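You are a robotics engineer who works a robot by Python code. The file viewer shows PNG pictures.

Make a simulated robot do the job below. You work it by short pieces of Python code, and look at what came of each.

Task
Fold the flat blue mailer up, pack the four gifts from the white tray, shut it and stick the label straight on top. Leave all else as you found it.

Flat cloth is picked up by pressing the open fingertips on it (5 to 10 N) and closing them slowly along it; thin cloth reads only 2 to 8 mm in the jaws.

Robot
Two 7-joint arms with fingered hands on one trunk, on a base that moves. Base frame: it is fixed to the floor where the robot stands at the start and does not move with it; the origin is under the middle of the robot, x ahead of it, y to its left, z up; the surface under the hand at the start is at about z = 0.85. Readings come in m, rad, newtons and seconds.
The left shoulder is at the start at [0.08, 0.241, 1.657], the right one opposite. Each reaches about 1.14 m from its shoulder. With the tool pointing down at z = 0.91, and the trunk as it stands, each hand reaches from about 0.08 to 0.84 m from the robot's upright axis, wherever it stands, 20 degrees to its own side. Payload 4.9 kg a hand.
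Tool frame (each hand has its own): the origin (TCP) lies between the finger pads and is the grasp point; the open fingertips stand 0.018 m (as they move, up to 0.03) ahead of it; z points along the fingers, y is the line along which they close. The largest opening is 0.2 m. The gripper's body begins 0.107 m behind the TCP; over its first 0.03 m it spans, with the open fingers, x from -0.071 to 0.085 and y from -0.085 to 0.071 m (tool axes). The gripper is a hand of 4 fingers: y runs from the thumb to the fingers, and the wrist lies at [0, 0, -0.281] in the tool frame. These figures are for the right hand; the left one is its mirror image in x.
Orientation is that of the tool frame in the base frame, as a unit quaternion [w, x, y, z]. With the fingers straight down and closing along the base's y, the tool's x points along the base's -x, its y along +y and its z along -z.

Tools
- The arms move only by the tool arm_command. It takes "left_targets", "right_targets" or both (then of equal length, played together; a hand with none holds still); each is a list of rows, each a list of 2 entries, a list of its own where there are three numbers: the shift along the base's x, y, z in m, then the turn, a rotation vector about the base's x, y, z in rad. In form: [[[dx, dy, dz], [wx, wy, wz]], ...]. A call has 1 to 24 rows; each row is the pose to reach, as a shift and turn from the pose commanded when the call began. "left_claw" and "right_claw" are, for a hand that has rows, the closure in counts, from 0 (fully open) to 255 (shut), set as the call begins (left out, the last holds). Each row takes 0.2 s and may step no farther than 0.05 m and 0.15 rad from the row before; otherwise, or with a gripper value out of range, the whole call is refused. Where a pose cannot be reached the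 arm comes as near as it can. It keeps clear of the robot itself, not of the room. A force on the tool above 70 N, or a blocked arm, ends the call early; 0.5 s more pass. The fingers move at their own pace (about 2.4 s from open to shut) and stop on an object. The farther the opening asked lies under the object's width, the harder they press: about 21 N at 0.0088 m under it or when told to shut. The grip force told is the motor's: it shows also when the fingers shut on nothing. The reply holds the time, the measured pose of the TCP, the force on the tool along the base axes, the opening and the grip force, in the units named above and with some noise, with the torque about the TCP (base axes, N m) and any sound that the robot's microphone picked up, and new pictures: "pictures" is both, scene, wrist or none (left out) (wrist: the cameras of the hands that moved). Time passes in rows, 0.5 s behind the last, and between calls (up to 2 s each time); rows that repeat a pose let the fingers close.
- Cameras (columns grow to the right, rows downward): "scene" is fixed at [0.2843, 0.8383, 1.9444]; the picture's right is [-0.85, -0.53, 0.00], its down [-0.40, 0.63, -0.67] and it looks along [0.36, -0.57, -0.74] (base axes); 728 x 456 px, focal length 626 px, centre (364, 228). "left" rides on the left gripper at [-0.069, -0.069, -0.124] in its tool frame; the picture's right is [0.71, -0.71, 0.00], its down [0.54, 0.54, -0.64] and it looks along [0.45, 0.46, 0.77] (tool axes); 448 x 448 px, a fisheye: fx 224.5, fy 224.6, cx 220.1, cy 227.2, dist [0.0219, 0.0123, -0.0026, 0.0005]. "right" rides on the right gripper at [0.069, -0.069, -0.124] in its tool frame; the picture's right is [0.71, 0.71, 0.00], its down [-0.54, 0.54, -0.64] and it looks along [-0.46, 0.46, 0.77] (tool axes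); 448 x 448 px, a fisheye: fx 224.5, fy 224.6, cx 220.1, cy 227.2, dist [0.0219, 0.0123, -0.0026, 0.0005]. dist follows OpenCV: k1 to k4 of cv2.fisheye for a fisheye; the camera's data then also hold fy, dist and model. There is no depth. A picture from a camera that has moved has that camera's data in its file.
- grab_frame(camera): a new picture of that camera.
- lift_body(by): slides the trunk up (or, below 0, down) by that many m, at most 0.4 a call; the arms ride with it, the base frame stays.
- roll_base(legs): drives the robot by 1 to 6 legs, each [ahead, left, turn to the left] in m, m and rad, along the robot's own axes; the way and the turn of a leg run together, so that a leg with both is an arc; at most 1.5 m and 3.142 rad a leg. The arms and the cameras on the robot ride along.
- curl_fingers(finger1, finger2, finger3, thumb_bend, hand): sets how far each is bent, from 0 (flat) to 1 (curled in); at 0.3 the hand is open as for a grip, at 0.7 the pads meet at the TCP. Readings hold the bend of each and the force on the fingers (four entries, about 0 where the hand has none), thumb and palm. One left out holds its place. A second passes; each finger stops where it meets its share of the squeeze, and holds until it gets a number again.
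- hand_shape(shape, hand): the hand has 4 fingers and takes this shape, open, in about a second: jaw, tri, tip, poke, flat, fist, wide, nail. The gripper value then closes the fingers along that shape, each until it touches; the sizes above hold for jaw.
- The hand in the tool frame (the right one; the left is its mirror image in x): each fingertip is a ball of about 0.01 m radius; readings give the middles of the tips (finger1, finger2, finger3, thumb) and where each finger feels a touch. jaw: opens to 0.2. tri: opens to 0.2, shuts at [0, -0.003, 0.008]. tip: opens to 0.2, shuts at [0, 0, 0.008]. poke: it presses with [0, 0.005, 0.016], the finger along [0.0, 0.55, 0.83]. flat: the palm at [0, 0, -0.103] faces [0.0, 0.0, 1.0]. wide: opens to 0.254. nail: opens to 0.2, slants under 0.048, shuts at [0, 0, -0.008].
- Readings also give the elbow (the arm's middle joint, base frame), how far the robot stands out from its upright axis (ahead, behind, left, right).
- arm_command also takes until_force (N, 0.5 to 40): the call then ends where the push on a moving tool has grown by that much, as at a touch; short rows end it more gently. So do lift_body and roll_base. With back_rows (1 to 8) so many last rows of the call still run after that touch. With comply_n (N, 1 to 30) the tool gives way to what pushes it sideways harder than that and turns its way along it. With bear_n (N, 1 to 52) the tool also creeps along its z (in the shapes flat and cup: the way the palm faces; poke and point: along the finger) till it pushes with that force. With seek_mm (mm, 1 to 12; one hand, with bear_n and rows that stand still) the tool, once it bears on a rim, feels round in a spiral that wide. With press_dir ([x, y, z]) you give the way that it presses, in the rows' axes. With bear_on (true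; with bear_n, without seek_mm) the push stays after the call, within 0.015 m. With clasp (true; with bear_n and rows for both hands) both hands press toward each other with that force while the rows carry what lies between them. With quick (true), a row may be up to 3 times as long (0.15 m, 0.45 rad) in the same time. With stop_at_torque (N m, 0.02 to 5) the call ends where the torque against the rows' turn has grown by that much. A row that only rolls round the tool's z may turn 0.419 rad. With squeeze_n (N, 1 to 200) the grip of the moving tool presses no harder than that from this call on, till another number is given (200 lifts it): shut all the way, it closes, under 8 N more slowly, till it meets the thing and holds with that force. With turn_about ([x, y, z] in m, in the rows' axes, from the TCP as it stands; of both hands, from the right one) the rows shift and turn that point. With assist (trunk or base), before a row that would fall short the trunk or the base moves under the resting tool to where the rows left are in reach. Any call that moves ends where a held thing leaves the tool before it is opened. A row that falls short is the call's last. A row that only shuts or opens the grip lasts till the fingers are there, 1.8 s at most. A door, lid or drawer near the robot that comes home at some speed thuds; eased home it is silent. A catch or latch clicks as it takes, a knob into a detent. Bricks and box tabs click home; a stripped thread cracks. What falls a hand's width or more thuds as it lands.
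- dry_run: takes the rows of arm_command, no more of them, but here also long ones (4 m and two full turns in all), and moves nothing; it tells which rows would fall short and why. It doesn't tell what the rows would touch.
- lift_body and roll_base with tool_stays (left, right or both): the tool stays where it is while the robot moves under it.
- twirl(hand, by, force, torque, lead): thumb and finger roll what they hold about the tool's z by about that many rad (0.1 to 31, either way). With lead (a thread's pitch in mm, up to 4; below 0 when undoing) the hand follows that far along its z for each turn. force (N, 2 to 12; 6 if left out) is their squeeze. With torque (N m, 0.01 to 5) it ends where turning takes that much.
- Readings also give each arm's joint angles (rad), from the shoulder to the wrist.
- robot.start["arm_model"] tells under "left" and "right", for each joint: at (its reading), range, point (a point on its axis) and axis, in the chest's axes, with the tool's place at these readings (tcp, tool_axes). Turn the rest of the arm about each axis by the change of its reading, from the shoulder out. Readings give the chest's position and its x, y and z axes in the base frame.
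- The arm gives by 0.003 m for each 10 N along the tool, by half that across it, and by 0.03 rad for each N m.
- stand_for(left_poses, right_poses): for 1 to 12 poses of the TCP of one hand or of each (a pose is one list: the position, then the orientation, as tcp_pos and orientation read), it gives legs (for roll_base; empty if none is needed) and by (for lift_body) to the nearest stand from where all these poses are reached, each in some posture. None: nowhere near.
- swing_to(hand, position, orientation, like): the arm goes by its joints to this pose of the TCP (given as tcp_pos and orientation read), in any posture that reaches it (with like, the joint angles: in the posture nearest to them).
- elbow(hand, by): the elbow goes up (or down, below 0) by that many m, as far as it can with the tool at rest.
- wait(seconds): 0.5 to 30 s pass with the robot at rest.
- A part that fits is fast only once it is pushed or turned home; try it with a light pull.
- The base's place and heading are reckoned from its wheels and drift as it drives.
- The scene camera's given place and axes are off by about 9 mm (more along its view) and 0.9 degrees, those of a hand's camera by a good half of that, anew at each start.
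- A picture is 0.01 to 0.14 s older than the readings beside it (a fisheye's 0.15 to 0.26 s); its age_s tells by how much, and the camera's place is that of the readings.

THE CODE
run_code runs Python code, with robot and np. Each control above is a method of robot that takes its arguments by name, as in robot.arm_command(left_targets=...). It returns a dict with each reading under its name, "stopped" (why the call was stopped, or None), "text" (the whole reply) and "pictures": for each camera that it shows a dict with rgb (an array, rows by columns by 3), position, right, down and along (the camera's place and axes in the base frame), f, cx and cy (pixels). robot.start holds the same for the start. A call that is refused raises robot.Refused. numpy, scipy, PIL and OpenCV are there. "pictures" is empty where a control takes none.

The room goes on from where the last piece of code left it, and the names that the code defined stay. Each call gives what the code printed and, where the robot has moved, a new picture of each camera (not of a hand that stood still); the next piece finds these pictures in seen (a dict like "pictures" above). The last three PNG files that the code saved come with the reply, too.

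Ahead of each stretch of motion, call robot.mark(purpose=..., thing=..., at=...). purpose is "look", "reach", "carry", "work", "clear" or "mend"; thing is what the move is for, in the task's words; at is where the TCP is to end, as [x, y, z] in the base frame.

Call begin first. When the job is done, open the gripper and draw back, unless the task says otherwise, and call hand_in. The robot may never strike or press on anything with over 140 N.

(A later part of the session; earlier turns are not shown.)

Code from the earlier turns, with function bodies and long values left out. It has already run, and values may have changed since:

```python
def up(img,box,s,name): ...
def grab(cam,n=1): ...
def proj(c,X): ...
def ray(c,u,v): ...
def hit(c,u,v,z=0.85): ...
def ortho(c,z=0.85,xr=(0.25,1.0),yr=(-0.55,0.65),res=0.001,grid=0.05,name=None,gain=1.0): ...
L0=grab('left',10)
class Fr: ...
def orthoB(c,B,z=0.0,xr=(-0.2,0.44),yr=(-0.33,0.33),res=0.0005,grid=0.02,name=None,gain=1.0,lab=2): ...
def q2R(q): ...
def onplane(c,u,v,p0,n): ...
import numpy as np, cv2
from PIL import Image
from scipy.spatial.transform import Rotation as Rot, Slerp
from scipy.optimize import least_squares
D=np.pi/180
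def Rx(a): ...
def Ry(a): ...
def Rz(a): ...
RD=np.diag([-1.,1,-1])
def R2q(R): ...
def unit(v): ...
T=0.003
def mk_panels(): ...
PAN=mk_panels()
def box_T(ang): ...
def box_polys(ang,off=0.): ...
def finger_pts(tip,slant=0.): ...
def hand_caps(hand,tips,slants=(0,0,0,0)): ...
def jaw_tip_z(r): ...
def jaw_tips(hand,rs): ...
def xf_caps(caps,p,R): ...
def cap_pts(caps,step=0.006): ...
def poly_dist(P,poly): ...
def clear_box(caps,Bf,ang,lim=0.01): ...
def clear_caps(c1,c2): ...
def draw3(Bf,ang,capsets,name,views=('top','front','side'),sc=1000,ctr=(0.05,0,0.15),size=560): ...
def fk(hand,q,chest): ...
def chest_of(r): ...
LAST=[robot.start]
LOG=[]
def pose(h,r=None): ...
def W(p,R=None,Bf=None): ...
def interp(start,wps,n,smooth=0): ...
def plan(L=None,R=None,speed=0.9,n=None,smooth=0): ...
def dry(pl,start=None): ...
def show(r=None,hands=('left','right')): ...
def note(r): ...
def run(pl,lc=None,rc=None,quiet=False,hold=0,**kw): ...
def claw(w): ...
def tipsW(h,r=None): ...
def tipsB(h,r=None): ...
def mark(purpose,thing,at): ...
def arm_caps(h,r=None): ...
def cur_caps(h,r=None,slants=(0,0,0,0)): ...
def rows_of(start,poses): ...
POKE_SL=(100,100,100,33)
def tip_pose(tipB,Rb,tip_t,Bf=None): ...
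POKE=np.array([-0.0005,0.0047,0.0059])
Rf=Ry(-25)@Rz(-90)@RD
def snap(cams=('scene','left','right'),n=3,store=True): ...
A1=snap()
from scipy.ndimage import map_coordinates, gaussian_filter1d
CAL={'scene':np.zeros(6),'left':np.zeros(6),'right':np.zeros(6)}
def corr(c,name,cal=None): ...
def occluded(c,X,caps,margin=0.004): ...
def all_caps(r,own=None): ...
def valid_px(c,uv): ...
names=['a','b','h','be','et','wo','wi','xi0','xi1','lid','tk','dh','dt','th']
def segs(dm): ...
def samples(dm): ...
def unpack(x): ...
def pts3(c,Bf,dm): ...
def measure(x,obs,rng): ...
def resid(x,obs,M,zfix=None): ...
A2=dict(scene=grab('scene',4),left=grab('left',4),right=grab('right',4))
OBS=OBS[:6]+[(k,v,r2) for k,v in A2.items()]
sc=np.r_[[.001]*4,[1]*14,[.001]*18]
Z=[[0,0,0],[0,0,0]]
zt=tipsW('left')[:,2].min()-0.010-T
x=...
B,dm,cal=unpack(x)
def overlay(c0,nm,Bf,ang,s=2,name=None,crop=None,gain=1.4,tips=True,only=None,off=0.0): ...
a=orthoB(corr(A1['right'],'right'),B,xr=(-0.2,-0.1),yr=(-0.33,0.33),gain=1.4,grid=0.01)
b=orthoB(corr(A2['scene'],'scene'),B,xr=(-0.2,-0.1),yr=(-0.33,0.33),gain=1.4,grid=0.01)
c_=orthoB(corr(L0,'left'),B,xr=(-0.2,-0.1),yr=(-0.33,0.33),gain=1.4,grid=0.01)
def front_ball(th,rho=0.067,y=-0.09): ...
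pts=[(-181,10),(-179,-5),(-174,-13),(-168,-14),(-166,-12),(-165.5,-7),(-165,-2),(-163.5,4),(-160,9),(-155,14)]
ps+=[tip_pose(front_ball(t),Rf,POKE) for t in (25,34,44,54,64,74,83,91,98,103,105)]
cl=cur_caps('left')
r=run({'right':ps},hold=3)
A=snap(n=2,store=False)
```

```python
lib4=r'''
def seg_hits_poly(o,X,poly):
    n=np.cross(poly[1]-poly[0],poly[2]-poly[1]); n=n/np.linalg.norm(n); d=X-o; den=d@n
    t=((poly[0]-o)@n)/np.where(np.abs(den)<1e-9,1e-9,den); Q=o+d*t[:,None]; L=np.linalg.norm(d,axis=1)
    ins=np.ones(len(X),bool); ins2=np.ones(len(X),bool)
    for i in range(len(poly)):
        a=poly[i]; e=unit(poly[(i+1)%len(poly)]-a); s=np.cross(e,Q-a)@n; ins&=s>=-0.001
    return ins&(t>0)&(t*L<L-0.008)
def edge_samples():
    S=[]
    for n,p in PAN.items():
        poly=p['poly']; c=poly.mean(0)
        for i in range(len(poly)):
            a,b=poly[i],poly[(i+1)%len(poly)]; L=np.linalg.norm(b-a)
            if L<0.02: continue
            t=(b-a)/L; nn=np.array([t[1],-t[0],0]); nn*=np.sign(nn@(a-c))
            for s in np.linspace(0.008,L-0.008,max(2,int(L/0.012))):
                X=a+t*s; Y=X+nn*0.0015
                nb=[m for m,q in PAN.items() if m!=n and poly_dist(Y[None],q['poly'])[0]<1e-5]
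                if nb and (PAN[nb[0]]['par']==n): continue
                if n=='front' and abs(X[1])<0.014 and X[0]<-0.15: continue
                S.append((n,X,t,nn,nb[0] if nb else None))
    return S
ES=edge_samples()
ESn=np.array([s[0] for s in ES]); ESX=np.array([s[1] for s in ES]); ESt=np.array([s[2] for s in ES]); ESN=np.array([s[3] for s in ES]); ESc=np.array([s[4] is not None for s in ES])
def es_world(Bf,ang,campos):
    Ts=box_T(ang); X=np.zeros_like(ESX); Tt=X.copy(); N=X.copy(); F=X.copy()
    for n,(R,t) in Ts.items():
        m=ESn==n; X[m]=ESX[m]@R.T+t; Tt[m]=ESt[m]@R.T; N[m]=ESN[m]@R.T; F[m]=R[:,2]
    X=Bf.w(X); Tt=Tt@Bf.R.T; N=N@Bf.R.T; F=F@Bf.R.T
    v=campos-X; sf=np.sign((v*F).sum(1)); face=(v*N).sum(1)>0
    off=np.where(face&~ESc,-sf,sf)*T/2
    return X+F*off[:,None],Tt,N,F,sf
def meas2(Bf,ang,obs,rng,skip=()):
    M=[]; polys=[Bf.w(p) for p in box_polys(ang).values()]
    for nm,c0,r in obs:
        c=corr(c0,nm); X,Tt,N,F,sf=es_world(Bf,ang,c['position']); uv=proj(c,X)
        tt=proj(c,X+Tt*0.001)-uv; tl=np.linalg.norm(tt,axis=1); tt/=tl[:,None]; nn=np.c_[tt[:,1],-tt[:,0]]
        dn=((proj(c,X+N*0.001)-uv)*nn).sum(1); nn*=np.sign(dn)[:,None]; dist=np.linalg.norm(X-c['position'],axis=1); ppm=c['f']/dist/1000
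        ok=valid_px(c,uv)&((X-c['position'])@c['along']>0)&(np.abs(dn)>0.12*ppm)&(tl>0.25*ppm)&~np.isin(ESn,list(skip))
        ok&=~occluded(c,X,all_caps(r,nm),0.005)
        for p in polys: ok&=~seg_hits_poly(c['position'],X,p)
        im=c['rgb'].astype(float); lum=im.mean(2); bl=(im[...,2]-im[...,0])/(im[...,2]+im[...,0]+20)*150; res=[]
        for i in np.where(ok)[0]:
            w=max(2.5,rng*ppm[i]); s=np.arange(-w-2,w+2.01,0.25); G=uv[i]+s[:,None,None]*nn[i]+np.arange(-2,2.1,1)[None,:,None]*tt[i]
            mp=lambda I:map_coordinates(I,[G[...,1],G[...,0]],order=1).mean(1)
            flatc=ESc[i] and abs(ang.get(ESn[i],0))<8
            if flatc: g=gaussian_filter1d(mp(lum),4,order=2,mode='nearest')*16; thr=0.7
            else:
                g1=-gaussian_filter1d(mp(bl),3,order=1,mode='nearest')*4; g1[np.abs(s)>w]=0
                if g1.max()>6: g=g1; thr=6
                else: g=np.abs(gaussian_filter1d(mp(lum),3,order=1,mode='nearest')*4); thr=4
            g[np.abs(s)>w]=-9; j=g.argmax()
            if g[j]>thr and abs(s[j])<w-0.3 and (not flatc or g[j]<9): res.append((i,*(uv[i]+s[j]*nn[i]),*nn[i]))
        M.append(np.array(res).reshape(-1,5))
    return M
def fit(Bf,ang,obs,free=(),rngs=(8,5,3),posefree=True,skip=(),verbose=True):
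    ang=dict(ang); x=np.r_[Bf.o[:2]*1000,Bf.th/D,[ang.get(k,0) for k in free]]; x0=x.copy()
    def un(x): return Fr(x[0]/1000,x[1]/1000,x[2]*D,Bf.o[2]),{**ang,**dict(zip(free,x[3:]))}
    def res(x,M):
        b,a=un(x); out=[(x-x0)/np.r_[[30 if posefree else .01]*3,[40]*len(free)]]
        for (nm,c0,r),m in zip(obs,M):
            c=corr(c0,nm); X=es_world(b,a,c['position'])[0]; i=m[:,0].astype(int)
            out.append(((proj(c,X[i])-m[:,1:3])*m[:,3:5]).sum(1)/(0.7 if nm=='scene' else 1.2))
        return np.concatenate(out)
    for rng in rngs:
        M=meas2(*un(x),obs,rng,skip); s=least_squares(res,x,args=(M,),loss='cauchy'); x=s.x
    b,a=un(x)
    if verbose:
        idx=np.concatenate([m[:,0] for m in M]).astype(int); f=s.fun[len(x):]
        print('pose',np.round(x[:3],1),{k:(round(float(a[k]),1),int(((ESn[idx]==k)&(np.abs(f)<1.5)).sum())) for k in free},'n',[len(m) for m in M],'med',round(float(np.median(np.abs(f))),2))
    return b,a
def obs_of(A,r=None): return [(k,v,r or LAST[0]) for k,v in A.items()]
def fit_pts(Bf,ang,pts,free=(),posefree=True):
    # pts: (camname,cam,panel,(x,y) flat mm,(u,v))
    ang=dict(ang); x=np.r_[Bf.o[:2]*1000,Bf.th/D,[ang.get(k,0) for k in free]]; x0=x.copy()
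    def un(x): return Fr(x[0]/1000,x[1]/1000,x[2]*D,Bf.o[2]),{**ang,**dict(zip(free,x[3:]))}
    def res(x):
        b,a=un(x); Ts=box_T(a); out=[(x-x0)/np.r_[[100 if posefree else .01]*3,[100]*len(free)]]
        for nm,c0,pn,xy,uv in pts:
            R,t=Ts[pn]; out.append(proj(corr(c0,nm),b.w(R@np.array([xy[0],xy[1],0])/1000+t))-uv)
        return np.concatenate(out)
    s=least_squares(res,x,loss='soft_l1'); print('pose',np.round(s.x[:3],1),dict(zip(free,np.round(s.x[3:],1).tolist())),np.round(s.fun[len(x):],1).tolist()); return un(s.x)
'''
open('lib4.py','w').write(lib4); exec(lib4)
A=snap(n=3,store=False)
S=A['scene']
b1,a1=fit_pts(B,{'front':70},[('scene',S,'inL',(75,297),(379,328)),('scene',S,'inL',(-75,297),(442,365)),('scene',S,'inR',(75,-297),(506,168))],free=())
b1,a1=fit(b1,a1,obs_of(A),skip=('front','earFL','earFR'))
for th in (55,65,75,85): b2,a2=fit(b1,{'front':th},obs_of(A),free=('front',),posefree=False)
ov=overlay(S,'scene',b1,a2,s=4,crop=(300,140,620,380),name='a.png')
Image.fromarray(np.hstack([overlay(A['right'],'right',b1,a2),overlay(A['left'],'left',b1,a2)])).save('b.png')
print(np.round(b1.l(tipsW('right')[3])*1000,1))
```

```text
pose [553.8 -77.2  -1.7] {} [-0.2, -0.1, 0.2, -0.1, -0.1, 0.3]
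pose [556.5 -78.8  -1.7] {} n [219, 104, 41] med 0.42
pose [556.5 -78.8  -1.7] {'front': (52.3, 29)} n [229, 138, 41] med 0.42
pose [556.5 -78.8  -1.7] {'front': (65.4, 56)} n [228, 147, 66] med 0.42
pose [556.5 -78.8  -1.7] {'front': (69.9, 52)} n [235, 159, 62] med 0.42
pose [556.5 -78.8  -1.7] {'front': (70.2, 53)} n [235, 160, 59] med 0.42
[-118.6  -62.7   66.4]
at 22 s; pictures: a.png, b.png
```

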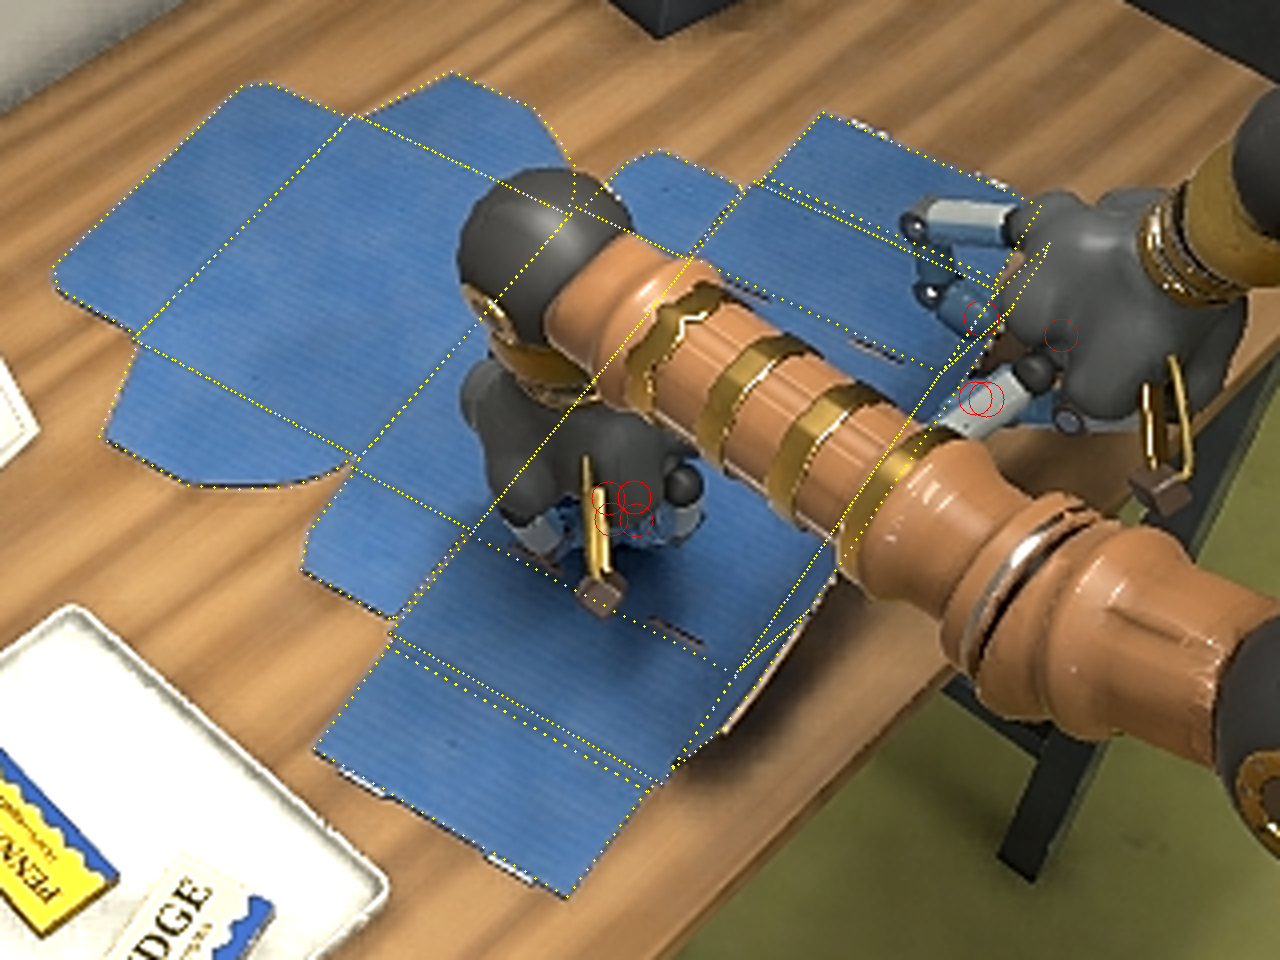

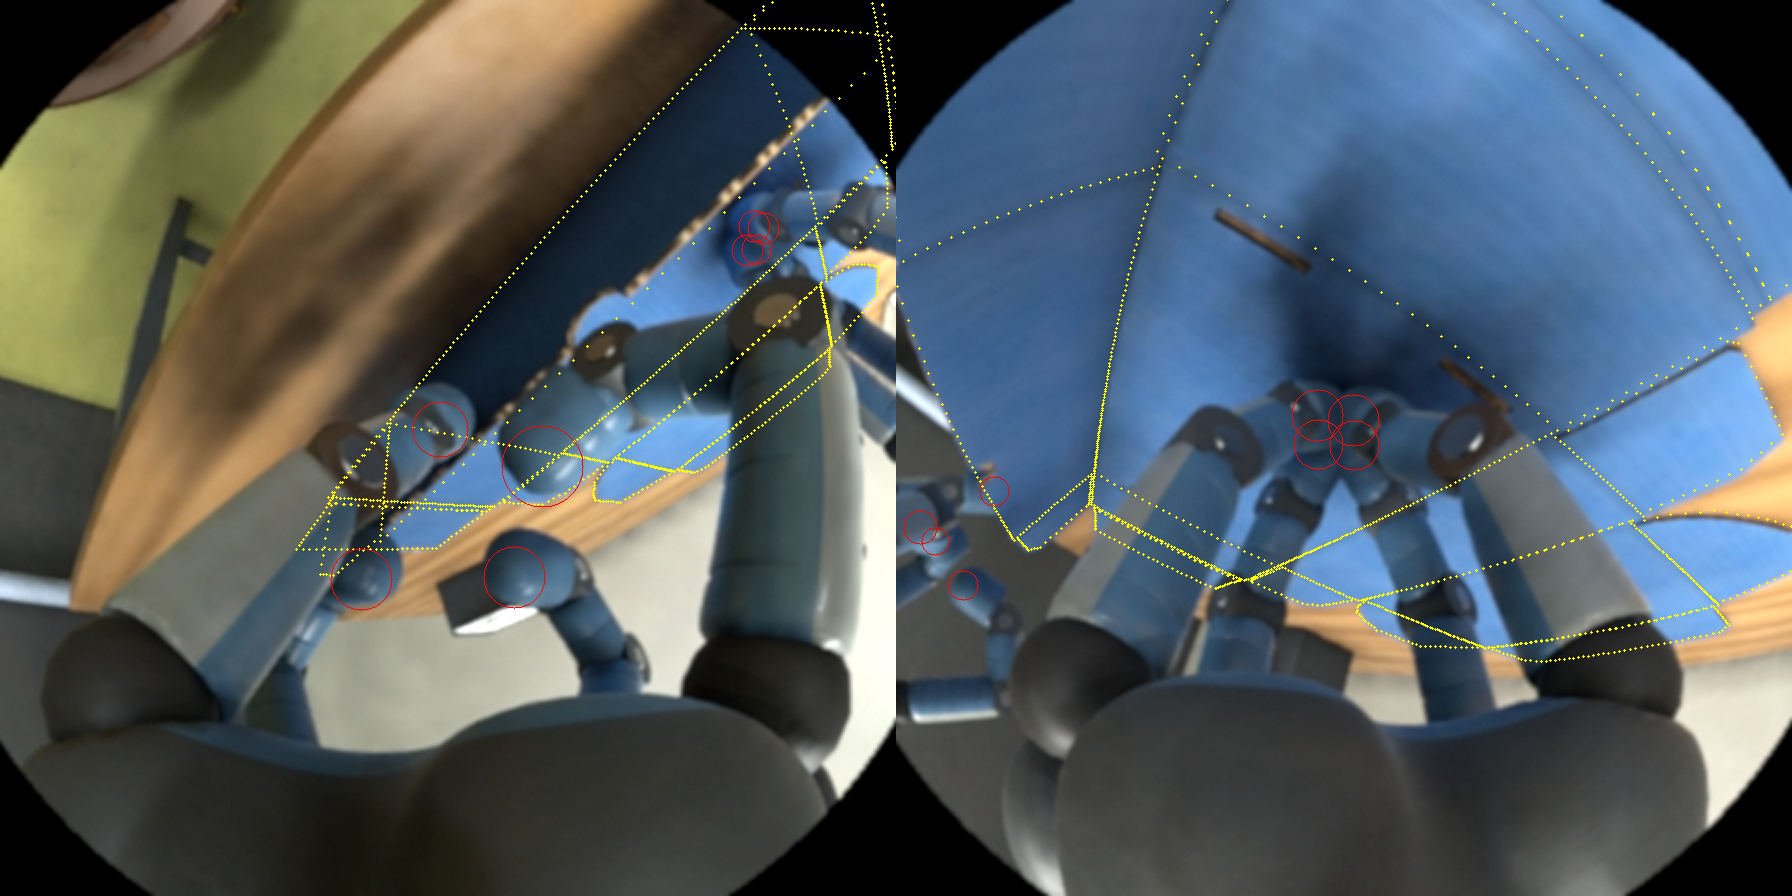

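```python
B=b1; ANG={'front':70}
r=note(robot.arm_command(left_targets=[Z]*2,bear_n=26,bear_on=True,press_dir=[0,0,-1])); show(r,('left',))
p0,R0_=pose('right'); Rb0=B.R.T@R0_
sl=Slerp([0,1],Rot.from_matrix([Rb0,Rf]))
ths=[76,84,92,99,105,110,112]
ps=[tip_pose(front_ball(t,0.070,-0.060),sl(min(1,(i+1)/5)).as_matrix(),POKE) for i,t in enumerate(ths)]
cl=cur_caps('left')
cr=xf_caps(hand_caps('right',LAST[0]['right_fingertips'],POKE_SL),*ps[-1]); print(clear_box(cr,B,{'front':112},0.02),clear_caps(cl,cr),clear_box(cl,B,{'front':112},0.03))
mark('work','fold the front wall up',ps[-1][0])
r=run({'right':ps},hold=2); show(r,('left',))
A=snap(n=2,store=False)
b2,a2=fit(B,{'front':110},obs_of(A),free=('front',))
```

```text
t 23.1 stopped None ["left joints allow a turn about the tool's z of: [1.571, -4.538]"]
  left p [18.1 81.9 22.3] z [-0.06 -0.34 -0.94] y [-0.18 -0.92  0.35] F [-0.1  1.2 24.5] w 0.0 ff [0.0, 0.1, 0.0, 0.1, 0.1, 0.1] q [-0.017, 0.215, -0.323, 1.244, 0.426, -1.415, -1.522]
    {'left_mean force': [0.12, 0.8, 21.84], 'left_still pressing with': 26}
{'front': (np.float64(1.4), 14)} (np.float64(70.3), 18, 0) {'base': (np.float64(-0.6), 14), 'front': (np.float64(26.2), 0), 'table': (np.float64(2.4), 14)}
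t 25.0 stopped None ["right joints allow a turn about the tool's z of: [1.047, -4.189]"]
  right p [-72.1 -59.1  72.4] z [ 0.42  0.   -0.91] y [ 0.91 -0.    0.42] F [-3.6 -1.4 -0.3] w 0.0 ff [0.0, 0.1, 0.0, 0.1, 3.7, 0.1] q [-0.08, -0.347, -0.192, 1.908, -0.192, -1.152, 0.319]
    {'right_mean force': [-4.04, -0.59, -0.61], 'right_touch': [None, None, None, [0.0002, 0.0054, 0.0134]]}
t 25.0 stopped None ["right joints allow a turn about the tool's z of: [1.047, -4.189]"]
  left p [18.2 82.1 22.2] z [-0.06 -0.34 -0.94] y [-0.18 -0.92  0.35] F [-2.1  0.5 27.3] w 0.0 ff [0.0, 0.1, 0.0, 0.1, 0.1, 0.0] q [-0.017, 0.215, -0.323, 1.243, 0.428, -1.415, -1.524]
    {'left_mean force': [-2.1, 0.59, 27.43], 'left_still pressing with': 26}
pose [556.8 -78.2  -1.7] {'front': (104.9, 37)} n [229, 113, 70] med 0.49
at 25 s; pictures: scene, right
```

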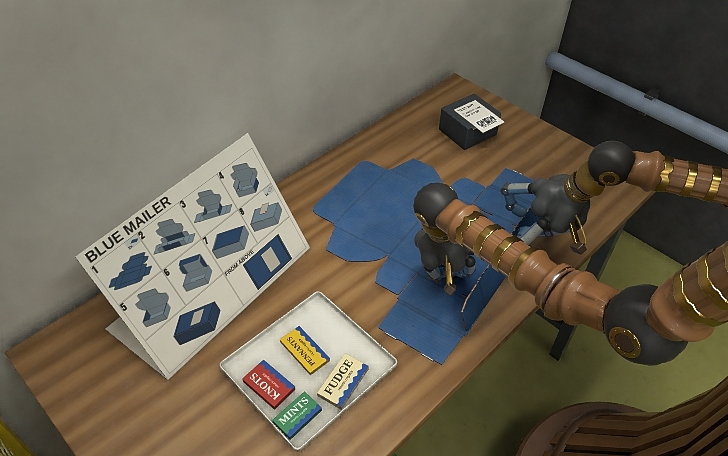

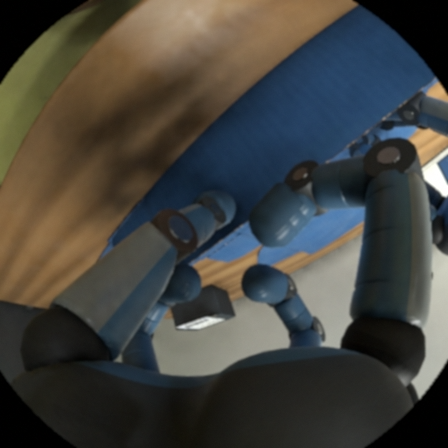

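```python
print(np.round(tipsB('right')[3]*1000,1), LAST[0]['right_fingertips'])
Image.fromarray(np.hstack([overlay(A['right'],'right',b2,a2),overlay(A['left'],'left',b2,a2)])).save('b.png')
Aprev=A
ps=[tip_pose(front_ball(t,0.070,-0.060),Rf,POKE) for t in (102,90,78,68)]
mark('clear','front wall of the mailer',ps[-1][0])
r=run({'right':ps},hold=2)
A=snap(n=2,store=False)
for t in(70,80,90): b3,a3=fit(b2,{'front':t},obs_of(A),free=('front',))
```

```text
[-68.8 -58.4  64.2] [[0.0343, 0.0011, -0.0387], [0.0002, 0.0339, -0.0381], [-0.0339, -0.0003, -0.0388], [0.0007, -0.0004, 0.0088]]
t 27.4 stopped None ["right joints allow a turn about the tool's z of: [0.698, -4.363]"]
  right p [-123.2  -58.3   64.4] z [ 0.43  0.   -0.9 ] y [ 0.9  -0.    0.43] F [-0.2  1.  -0.2] w 0.0 ff [0.0, 0.1, 0.0, 0.1, 1.0, 0.0] q [-0.091, -0.457, -0.204, 1.957, -0.236, -1.084, 0.351]
    {'right_mean force': [-0.84, 0.0, -0.25], 'right_touch': [None, None, None, [0.0002, 0.0083, 0.0079]]}
pose [557.  -78.1  -1.7] {'front': (66.0, 47)} n [233, 149, 73] med 0.49
pose [556.8 -78.1  -1.7] {'front': (79.6, 40)} n [218, 128, 66] med 0.41
pose [556.8 -78.1  -1.7] {'front': (80.2, 40)} n [218, 131, 64] med 0.43
at 27 s; pictures: scene, right, b.png
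```

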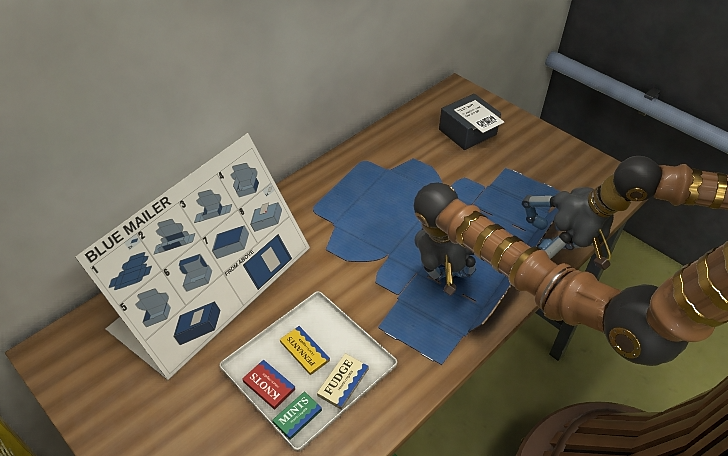

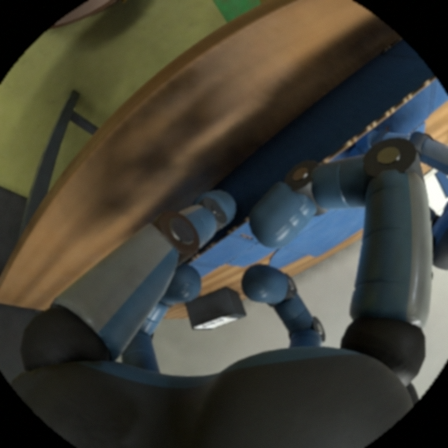

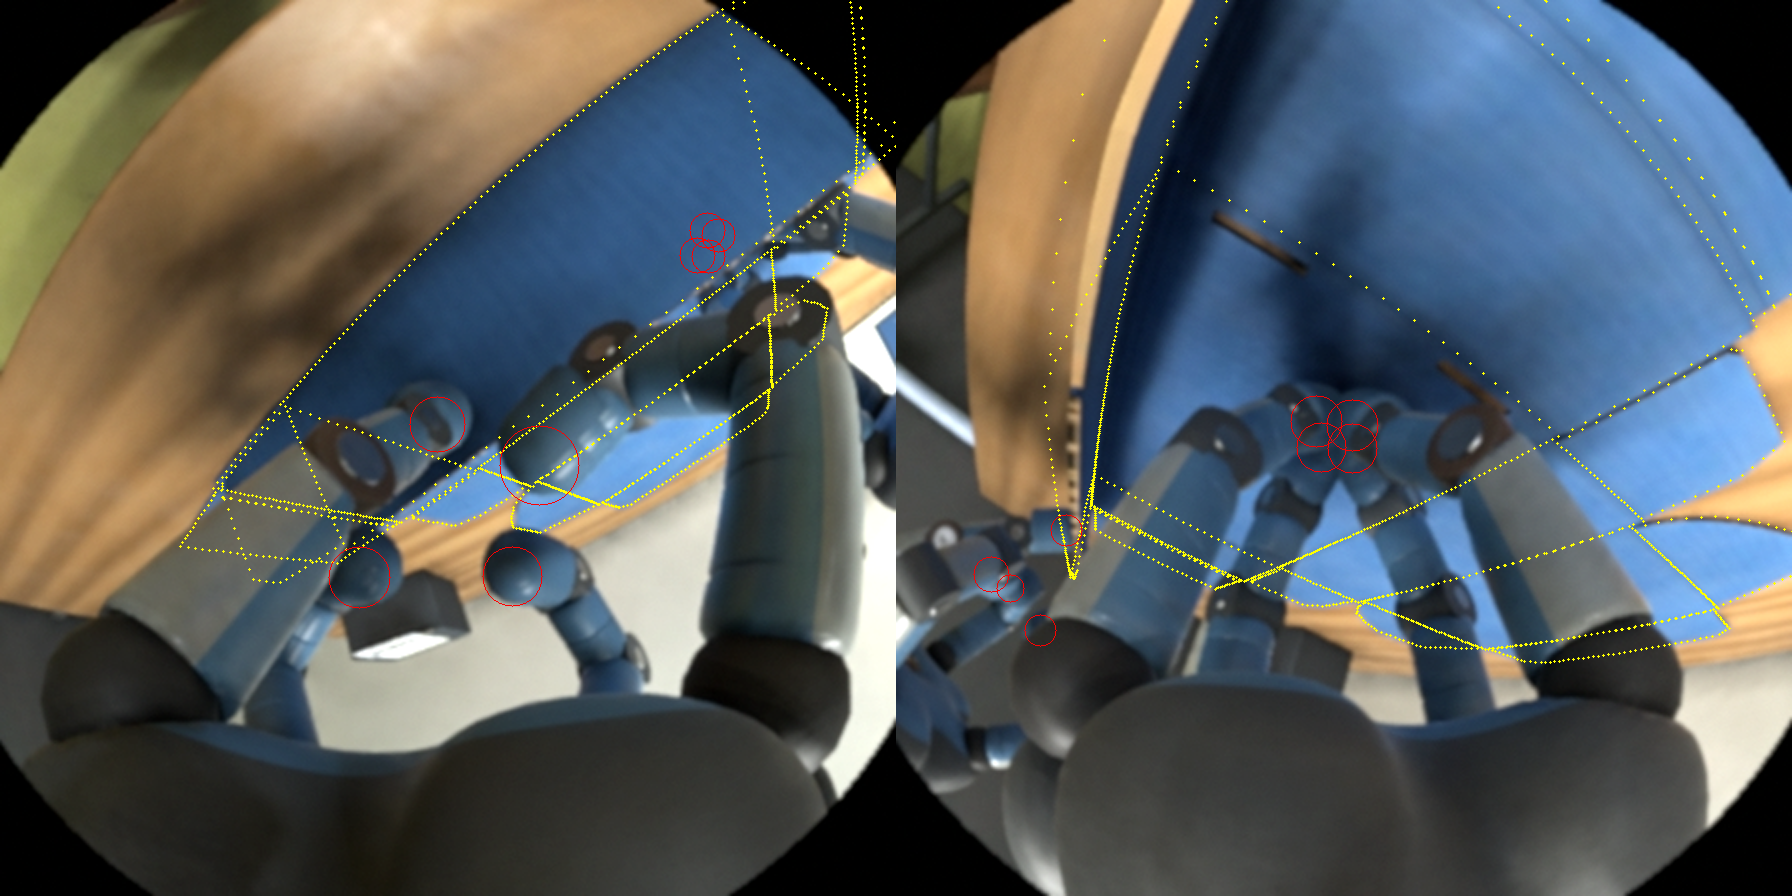

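```python
B=b3 if abs(b3.th-b2.th)<0.01 else b2
p,R=pose('left'); c0=tipsW('left').mean(0)
def about(p,R,c,Q): return (c+Q@(p-c),Q@R)
Q=B.R@Ry(18)@B.R.T
Lp=[about(p,R,c0,B.R@Ry(18*k/4)@B.R.T) for k in range(1,5)]
Lp=[(q+[0,0,0.0003*k],Rr) for k,(q,Rr) in enumerate(Lp,1)]
cl=xf_caps(hand_caps('left',LAST[0]['left_fingertips']),*Lp[-1])
ths=[80,94,107,119,129,137,143,147,148]
POKE_L=np.array([0.0,0.002,0.0075])
Rf2=Ry(-32)@Rz(-90)@RD
ps=[tip_pose(front_ball(t,0.068,-0.060-0.002*i),Slerp([0,1],Rot.from_matrix([Rf,Rf2]))(i/8).as_matrix(),POKE_L) for i,t in enumerate(ths)]
for i in(3,5,8):
    cr=xf_caps(hand_caps('right',LAST[0]['right_fingertips'],POKE_SL),*ps[i]); print(clear_box(cr,B,{'front':ths[i]},0.02),clear_caps(cl,cr),clear_box(cl,B,{'front':ths[i]},0.03))
dry({'left':Lp}); dry({'right':ps})
draw3(B,{'front':147},[cl,cr],'a.png');
```

```text
{'front': (np.float64(-0.5), 14)} (np.float64(105.1), 18, 0) {'base': (np.float64(-1.0), 10), 'table': (np.float64(2.0), 10)}
{'front': (np.float64(-1.3), 14)} (np.float64(97.8), 18, 0) {'base': (np.float64(-1.0), 10), 'front': (np.float64(24.0), 1), 'table': (np.float64(2.0), 10)}
{'front': (np.float64(-1.8), 14)} (np.float64(92.5), 4, 0) {'base': (np.float64(-1.0), 10), 'front': (np.float64(16.0), 1), 'table': (np.float64(2.0), 10)}
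every row is in reach
left fingertips at the last pose, as now bent (base frame): [[0.565, 0.0, 0.858], [0.573, -0.011, 0.858], [0.582, -0.004, 0.853], [0.576, 0.007, 0.854]]
every row is in reach
right fingertips at the last pose, as now bent (base frame): [[0.5, -0.12, 0.938], [0.528, -0.154, 0.955], [0.498, -0.188, 0.938], [0.524, -0.154, 0.898]]
at 27 s; pictures: scene, a.png
```

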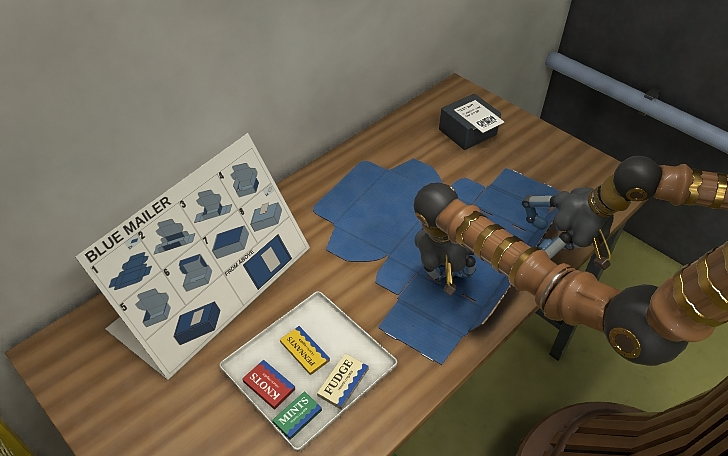

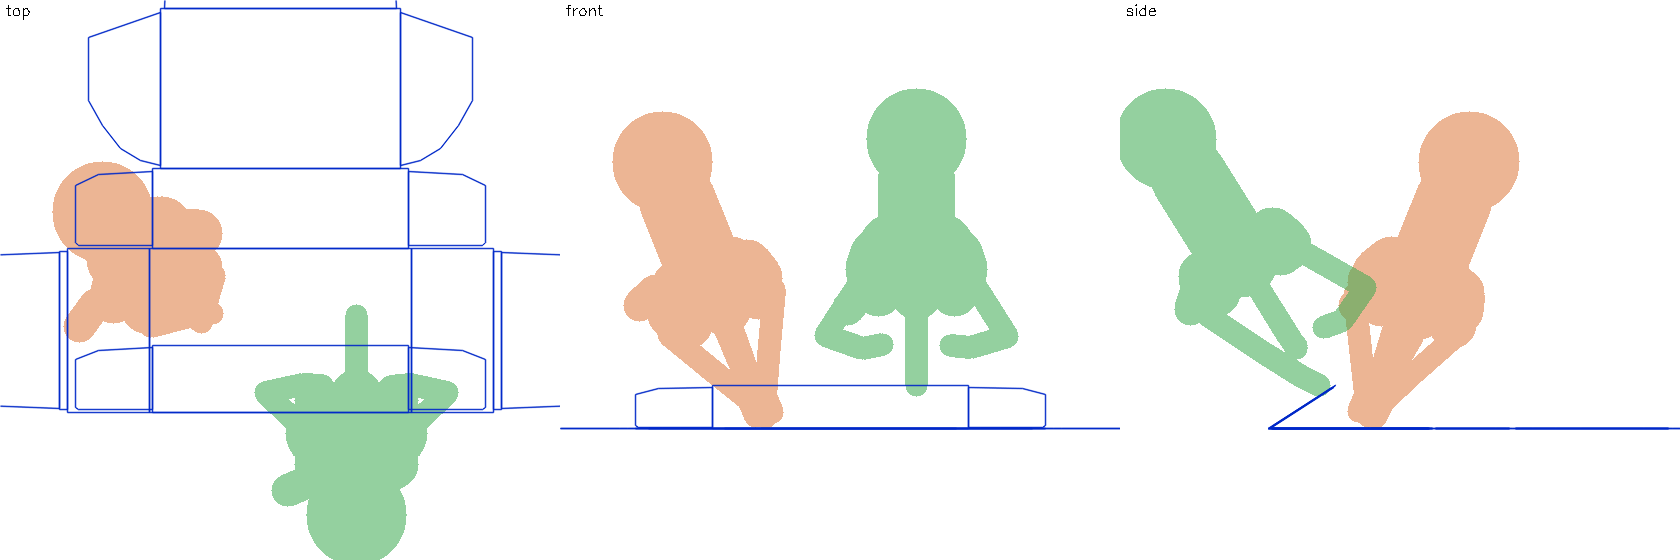

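```python
mark('work','hold the mailer down',Lp[-1][0])
r=run({'left':Lp},hold=1,bear_n=26,bear_on=True,press_dir=[0,0,-1])
ps=[tip_pose(front_ball(t,0.068,-0.060),Slerp([0,1],Rot.from_matrix([Rf,Rf2]))(i/8).as_matrix(),POKE_L) for i,t in enumerate(ths)]
mark('work','fold the front wall up',ps[-1][0])
r=run({'right':ps},hold=2)
def wall_ang(ballB,sgn=-1):
    v=np.array([sgn*ballB[0]-0.0814,ballB[2]-0.0015]); d=np.linalg.norm(v); return np.degrees(np.arctan2(v[1],v[0])+np.arcsin(0.0115/d))
print(np.round(tipsB('right')[3]*1000,1),wall_ang(tipsB('right')[3]))
A=snap(n=2,store=False)
b3,a3=fit(B,{'front':145},obs_of(A),free=('front',))
ps=[tip_pose(front_ball(t,0.068,-0.060),Rf2,POKE) for t in (138,122,104,88,76)]
mark('clear','front wall of the mailer',ps[-1][0])
r=run({'right':ps},hold=2)
A=snap(n=2,store=False)
for t in(80,90,100): b4,a4=fit(b3,{'front':t},obs_of(A),free=('front',))
Image.fromarray(np.hstack([overlay(A['right'],'right',b4,a4),overlay(A['left'],'left',b4,a4)])).save('b.png')
```

```text
t 28.9 stopped None ["left joints allow a turn about the tool's z of: [1.571, -4.712]"]
  left p [23.8 81.  23.4] z [-0.35 -0.35 -0.87] y [-0.07 -0.92  0.39] F [ 5.6  3.5 25.3] w 0.0 ff [0.1, 0.0, 0.1, 0.0, 0.1, 0.1] q [-0.08, 0.463, -0.3, 0.843, 0.581, -1.552, -1.496]
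    {'left_still pressing with': 26}
t 31.1 stopped None ["right joints allow a turn about the tool's z of: [1.222, -4.189]"]
  right p [-37.9 -63.4  58.1] z [ 0.53 -0.   -0.85] y [0.85 0.01 0.53] F [-11.6  -4.    7.9] w 0.0 ff [0.0, 0.0, 0.0, 0.0, 13.6, 0.1] q [-0.079, -0.326, -0.185, 1.813, -0.243, -0.965, 0.347]
    {'right_mean force': [-11.16, -3.1, 7.85], 'right_touch': [None, None, None, [0.0051, 0.0039, 0.0159]]}
[-32.  -63.8  55.2] 141.72883000523595
pose [560.5 -80.4   0. ] {'front': (139.1, 54)} n [189, 101, 34] med 0.56
t 32.8 stopped None ["right joints allow a turn about the tool's z of: [0.524, -4.538]"]
  right p [-110.6  -56.8   62.3] z [ 0.53  0.   -0.85] y [0.85 0.   0.53] F [-0.5 -0.   0.3] w 0.0 ff [0.0, 0.1, 0.1, 0.0, 0.2, 0.1] q [-0.086, -0.489, -0.216, 1.927, -0.312, -0.918, 0.4]
    {'right_mean force': [-0.62, 0.07, -0.63]}
pose [ 5.60e+02 -8.03e+01 -1.00e-01] {'front': (73.2, 63)} n [191, 140, 35] med 0.55
pose [ 5.60e+02 -8.03e+01 -1.00e-01] {'front': (73.1, 60)} n [185, 141, 34] med 0.57
pose [ 5.597e+02 -8.030e+01 -1.000e-01] {'front': (92.7, 46)} n [176, 111, 28] med 0.61
at 33 s; pictures: scene, right, left, b.png
```

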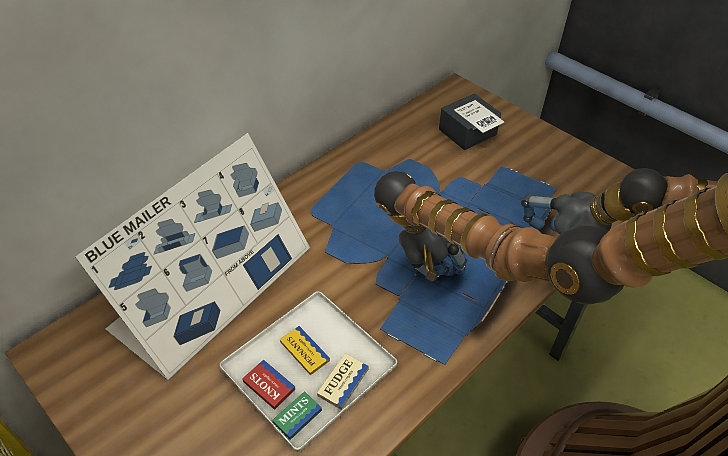

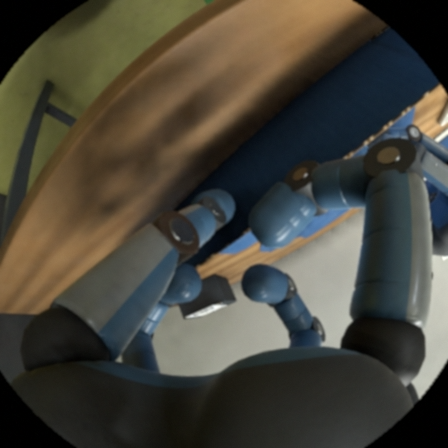

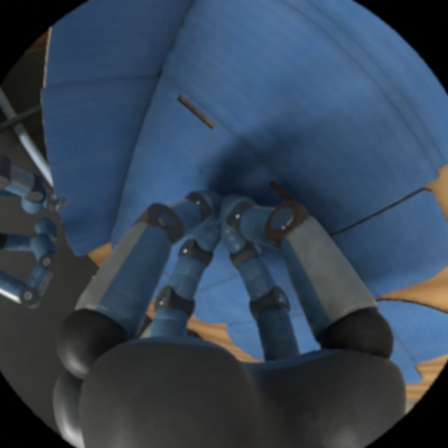

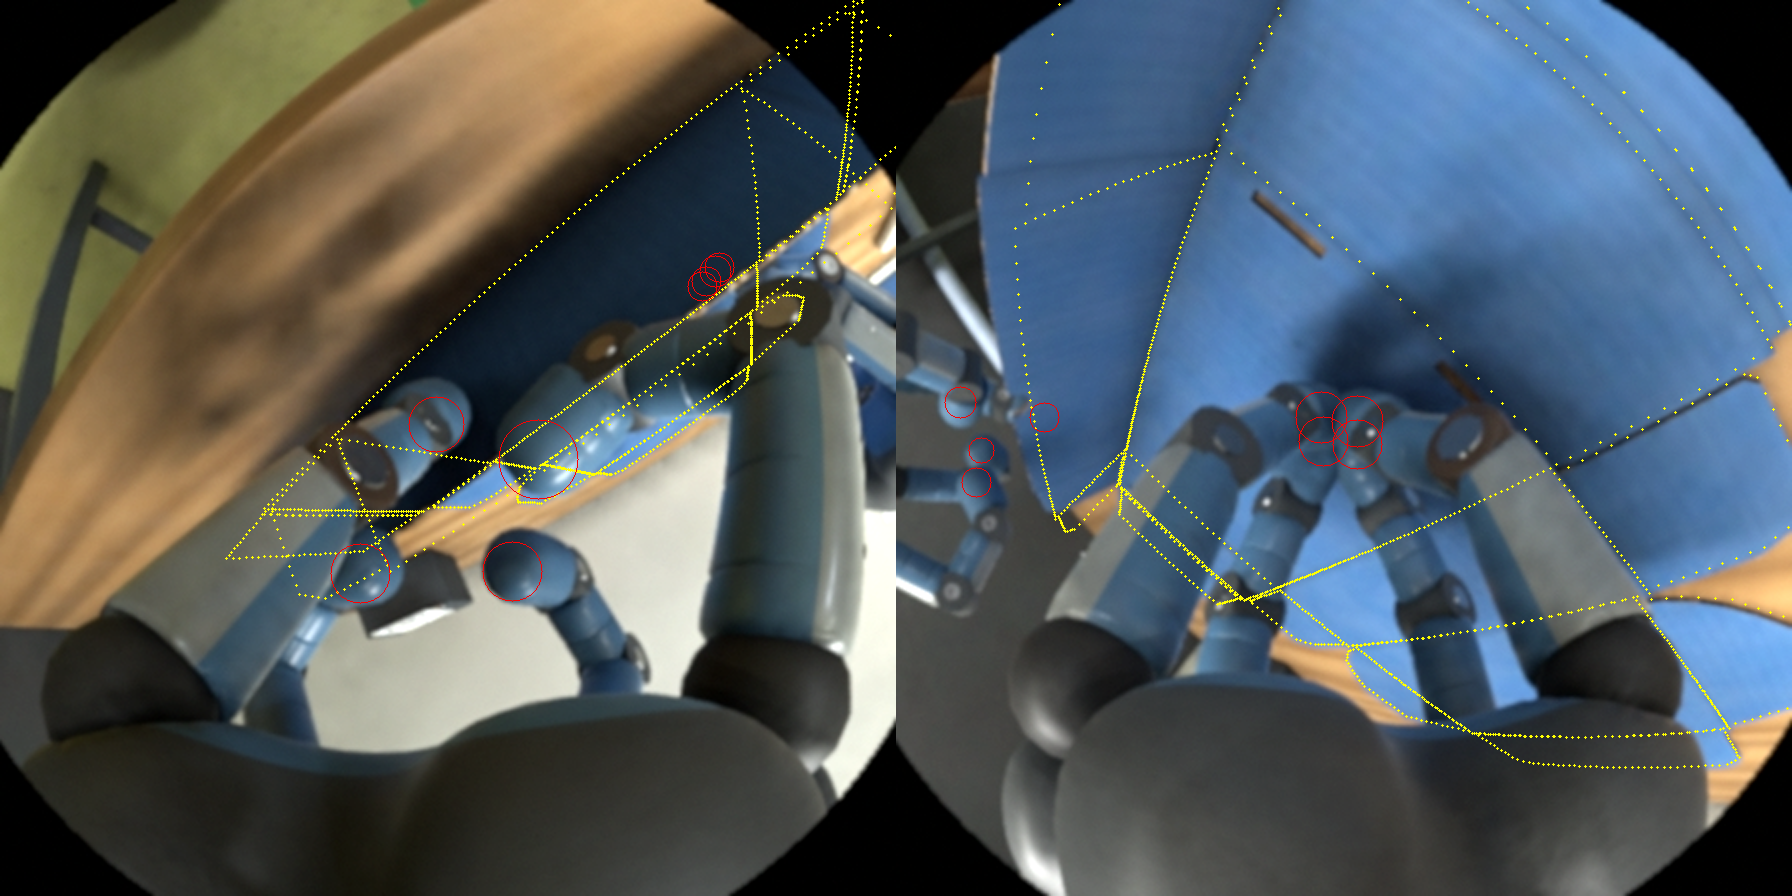

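```python
np.set_printoptions(suppress=True,linewidth=160)
for r_ in LOG[-3:]:
    print({k:v for k,v in r_.items() if k.startswith('left') and k[5:] in('force','moment','mean force','finger forces','touch','fingertips','tcp_pos')})
    print(r_['text'][-300:].replace('\n',' | '))
cl=cur_caps('left',LOG[-2]); print(clear_box(cl,b3,{'front':139},0.04))
B,ANG=fit(b4,{'front':74},obs_of(A),free=('front',))
print(wall_ang(tipsB('right')[3]),np.round(tipsB('right')[3]*1000,1))
im=overlay(A['left'],'left',B,ANG,s=4,crop=(0,0,200,300)); im2=overlay(A['left'],'left',B,None,s=4,crop=(0,0,200,300),tips=False,gain=1.8)
Image.fromarray(np.hstack([im,im2])).save('a.png')
```

```text
{'left_tcp_pos': [0.583, 0.0021, 0.8744], 'left_force': [5.7, 3.3, 25.3], 'left_moment': [-0.06, -0.14, 0.04], 'left_finger forces': [0.1, 0.0, 0.1, 0.0, 0.1, 0.1], 'left_fingertips': [[-0.0101, 0.0018, 0.0086], [-0.0008, 0.0104, 0.0103], [0.0091, 0.0017, 0.0093], [-0.0001, -0.0069, 0.0075]]}
nts allow a turn about the tool's z of: [1.571, -4.712] | trunk travel left (down, up): [-0.674, 0.166] | robot x, y, heading: [0.0049, -0.0037, -0.005] | stands out: [0.739, 0.3, 0.325, 0.326] | chest position: [0.0016, -0.0003, 1.6575] | chest axes: [[1.0, 0.0, -0.0012], [0.0, 1.0, 0.0], [0.0012, 0.0, 1.0]]
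{'left_tcp_pos': [0.5845, 0.0037, 0.8742], 'left_force': [7.0, 1.9, 26.3], 'left_mean force': [7.84, 2.3, 25.49], 'left_moment': [-0.03, -0.15, 0.05], 'left_finger forces': [0.0, 0.1, 0.0, 0.0, 0.0, 0.1], 'left_fingertips': [[-0.0101, 0.0018, 0.0086], [-0.0008, 0.0104, 0.0103], [0.0091, 0.0017, 0.0093], [-0.0001, -0.0069, 0.0075]]}
n about the tool's z of: [1.222, -4.189] | trunk travel left (down, up): [-0.674, 0.166] | robot x, y, heading: [0.0047, -0.0037, -0.005] | stands out: [0.739, 0.3, 0.325, 0.325] | chest position: [-0.0003, -0.0006, 1.6575] | chest axes: [[1.0, -0.0001, -0.0003], [0.0001, 1.0, 0.0002], [0.0003, -0.0002, 1.0]]
{'left_tcp_pos': [0.5843, 0.0038, 0.8741], 'left_force': [6.2, 0.4, 25.2], 'left_mean force': [7.37, 0.41, 24.69], 'left_moment': [-0.04, -0.16, 0.01], 'left_finger forces': [0.0, 0.0, 0.0, 0.1, 0.0, 0.0], 'left_fingertips': [[-0.0101, 0.0018, 0.0086], [-0.0008, 0.0104, 0.0103], [0.0091, 0.0017, 0.0093], [-0.0001, -0.0069, 0.0075]]}
allow a turn about the tool's z of: [0.524, -4.538] | trunk travel left (down, up): [-0.674, 0.166] | robot x, y, heading: [0.0048, -0.0037, -0.005] | stands out: [0.739, 0.3, 0.325, 0.326] | chest position: [0.0031, -0.0, 1.6562] | chest axes: [[1.0, 0.0, -0.0016], [0.0, 1.0, 0.0002], [0.0016, -0.0002, 1.0]]
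{'base': (np.float64(-0.4), 10), 'front': (np.float64(26.3), 1), 'back': (np.float64(39.8), 9), 'earFL': (np.float64(36.7), 1), 'outL': (np.float64(32.8), 14), 'table': (np.float64(2.6), 10)}
pose [560.  -80.3  -0.1] {'front': (73.1, 63)} n [191, 141, 35] med 0.56
71.8046226781809 [-111.3  -51.5   55.7]
at 33 s; pictures: a.png
```

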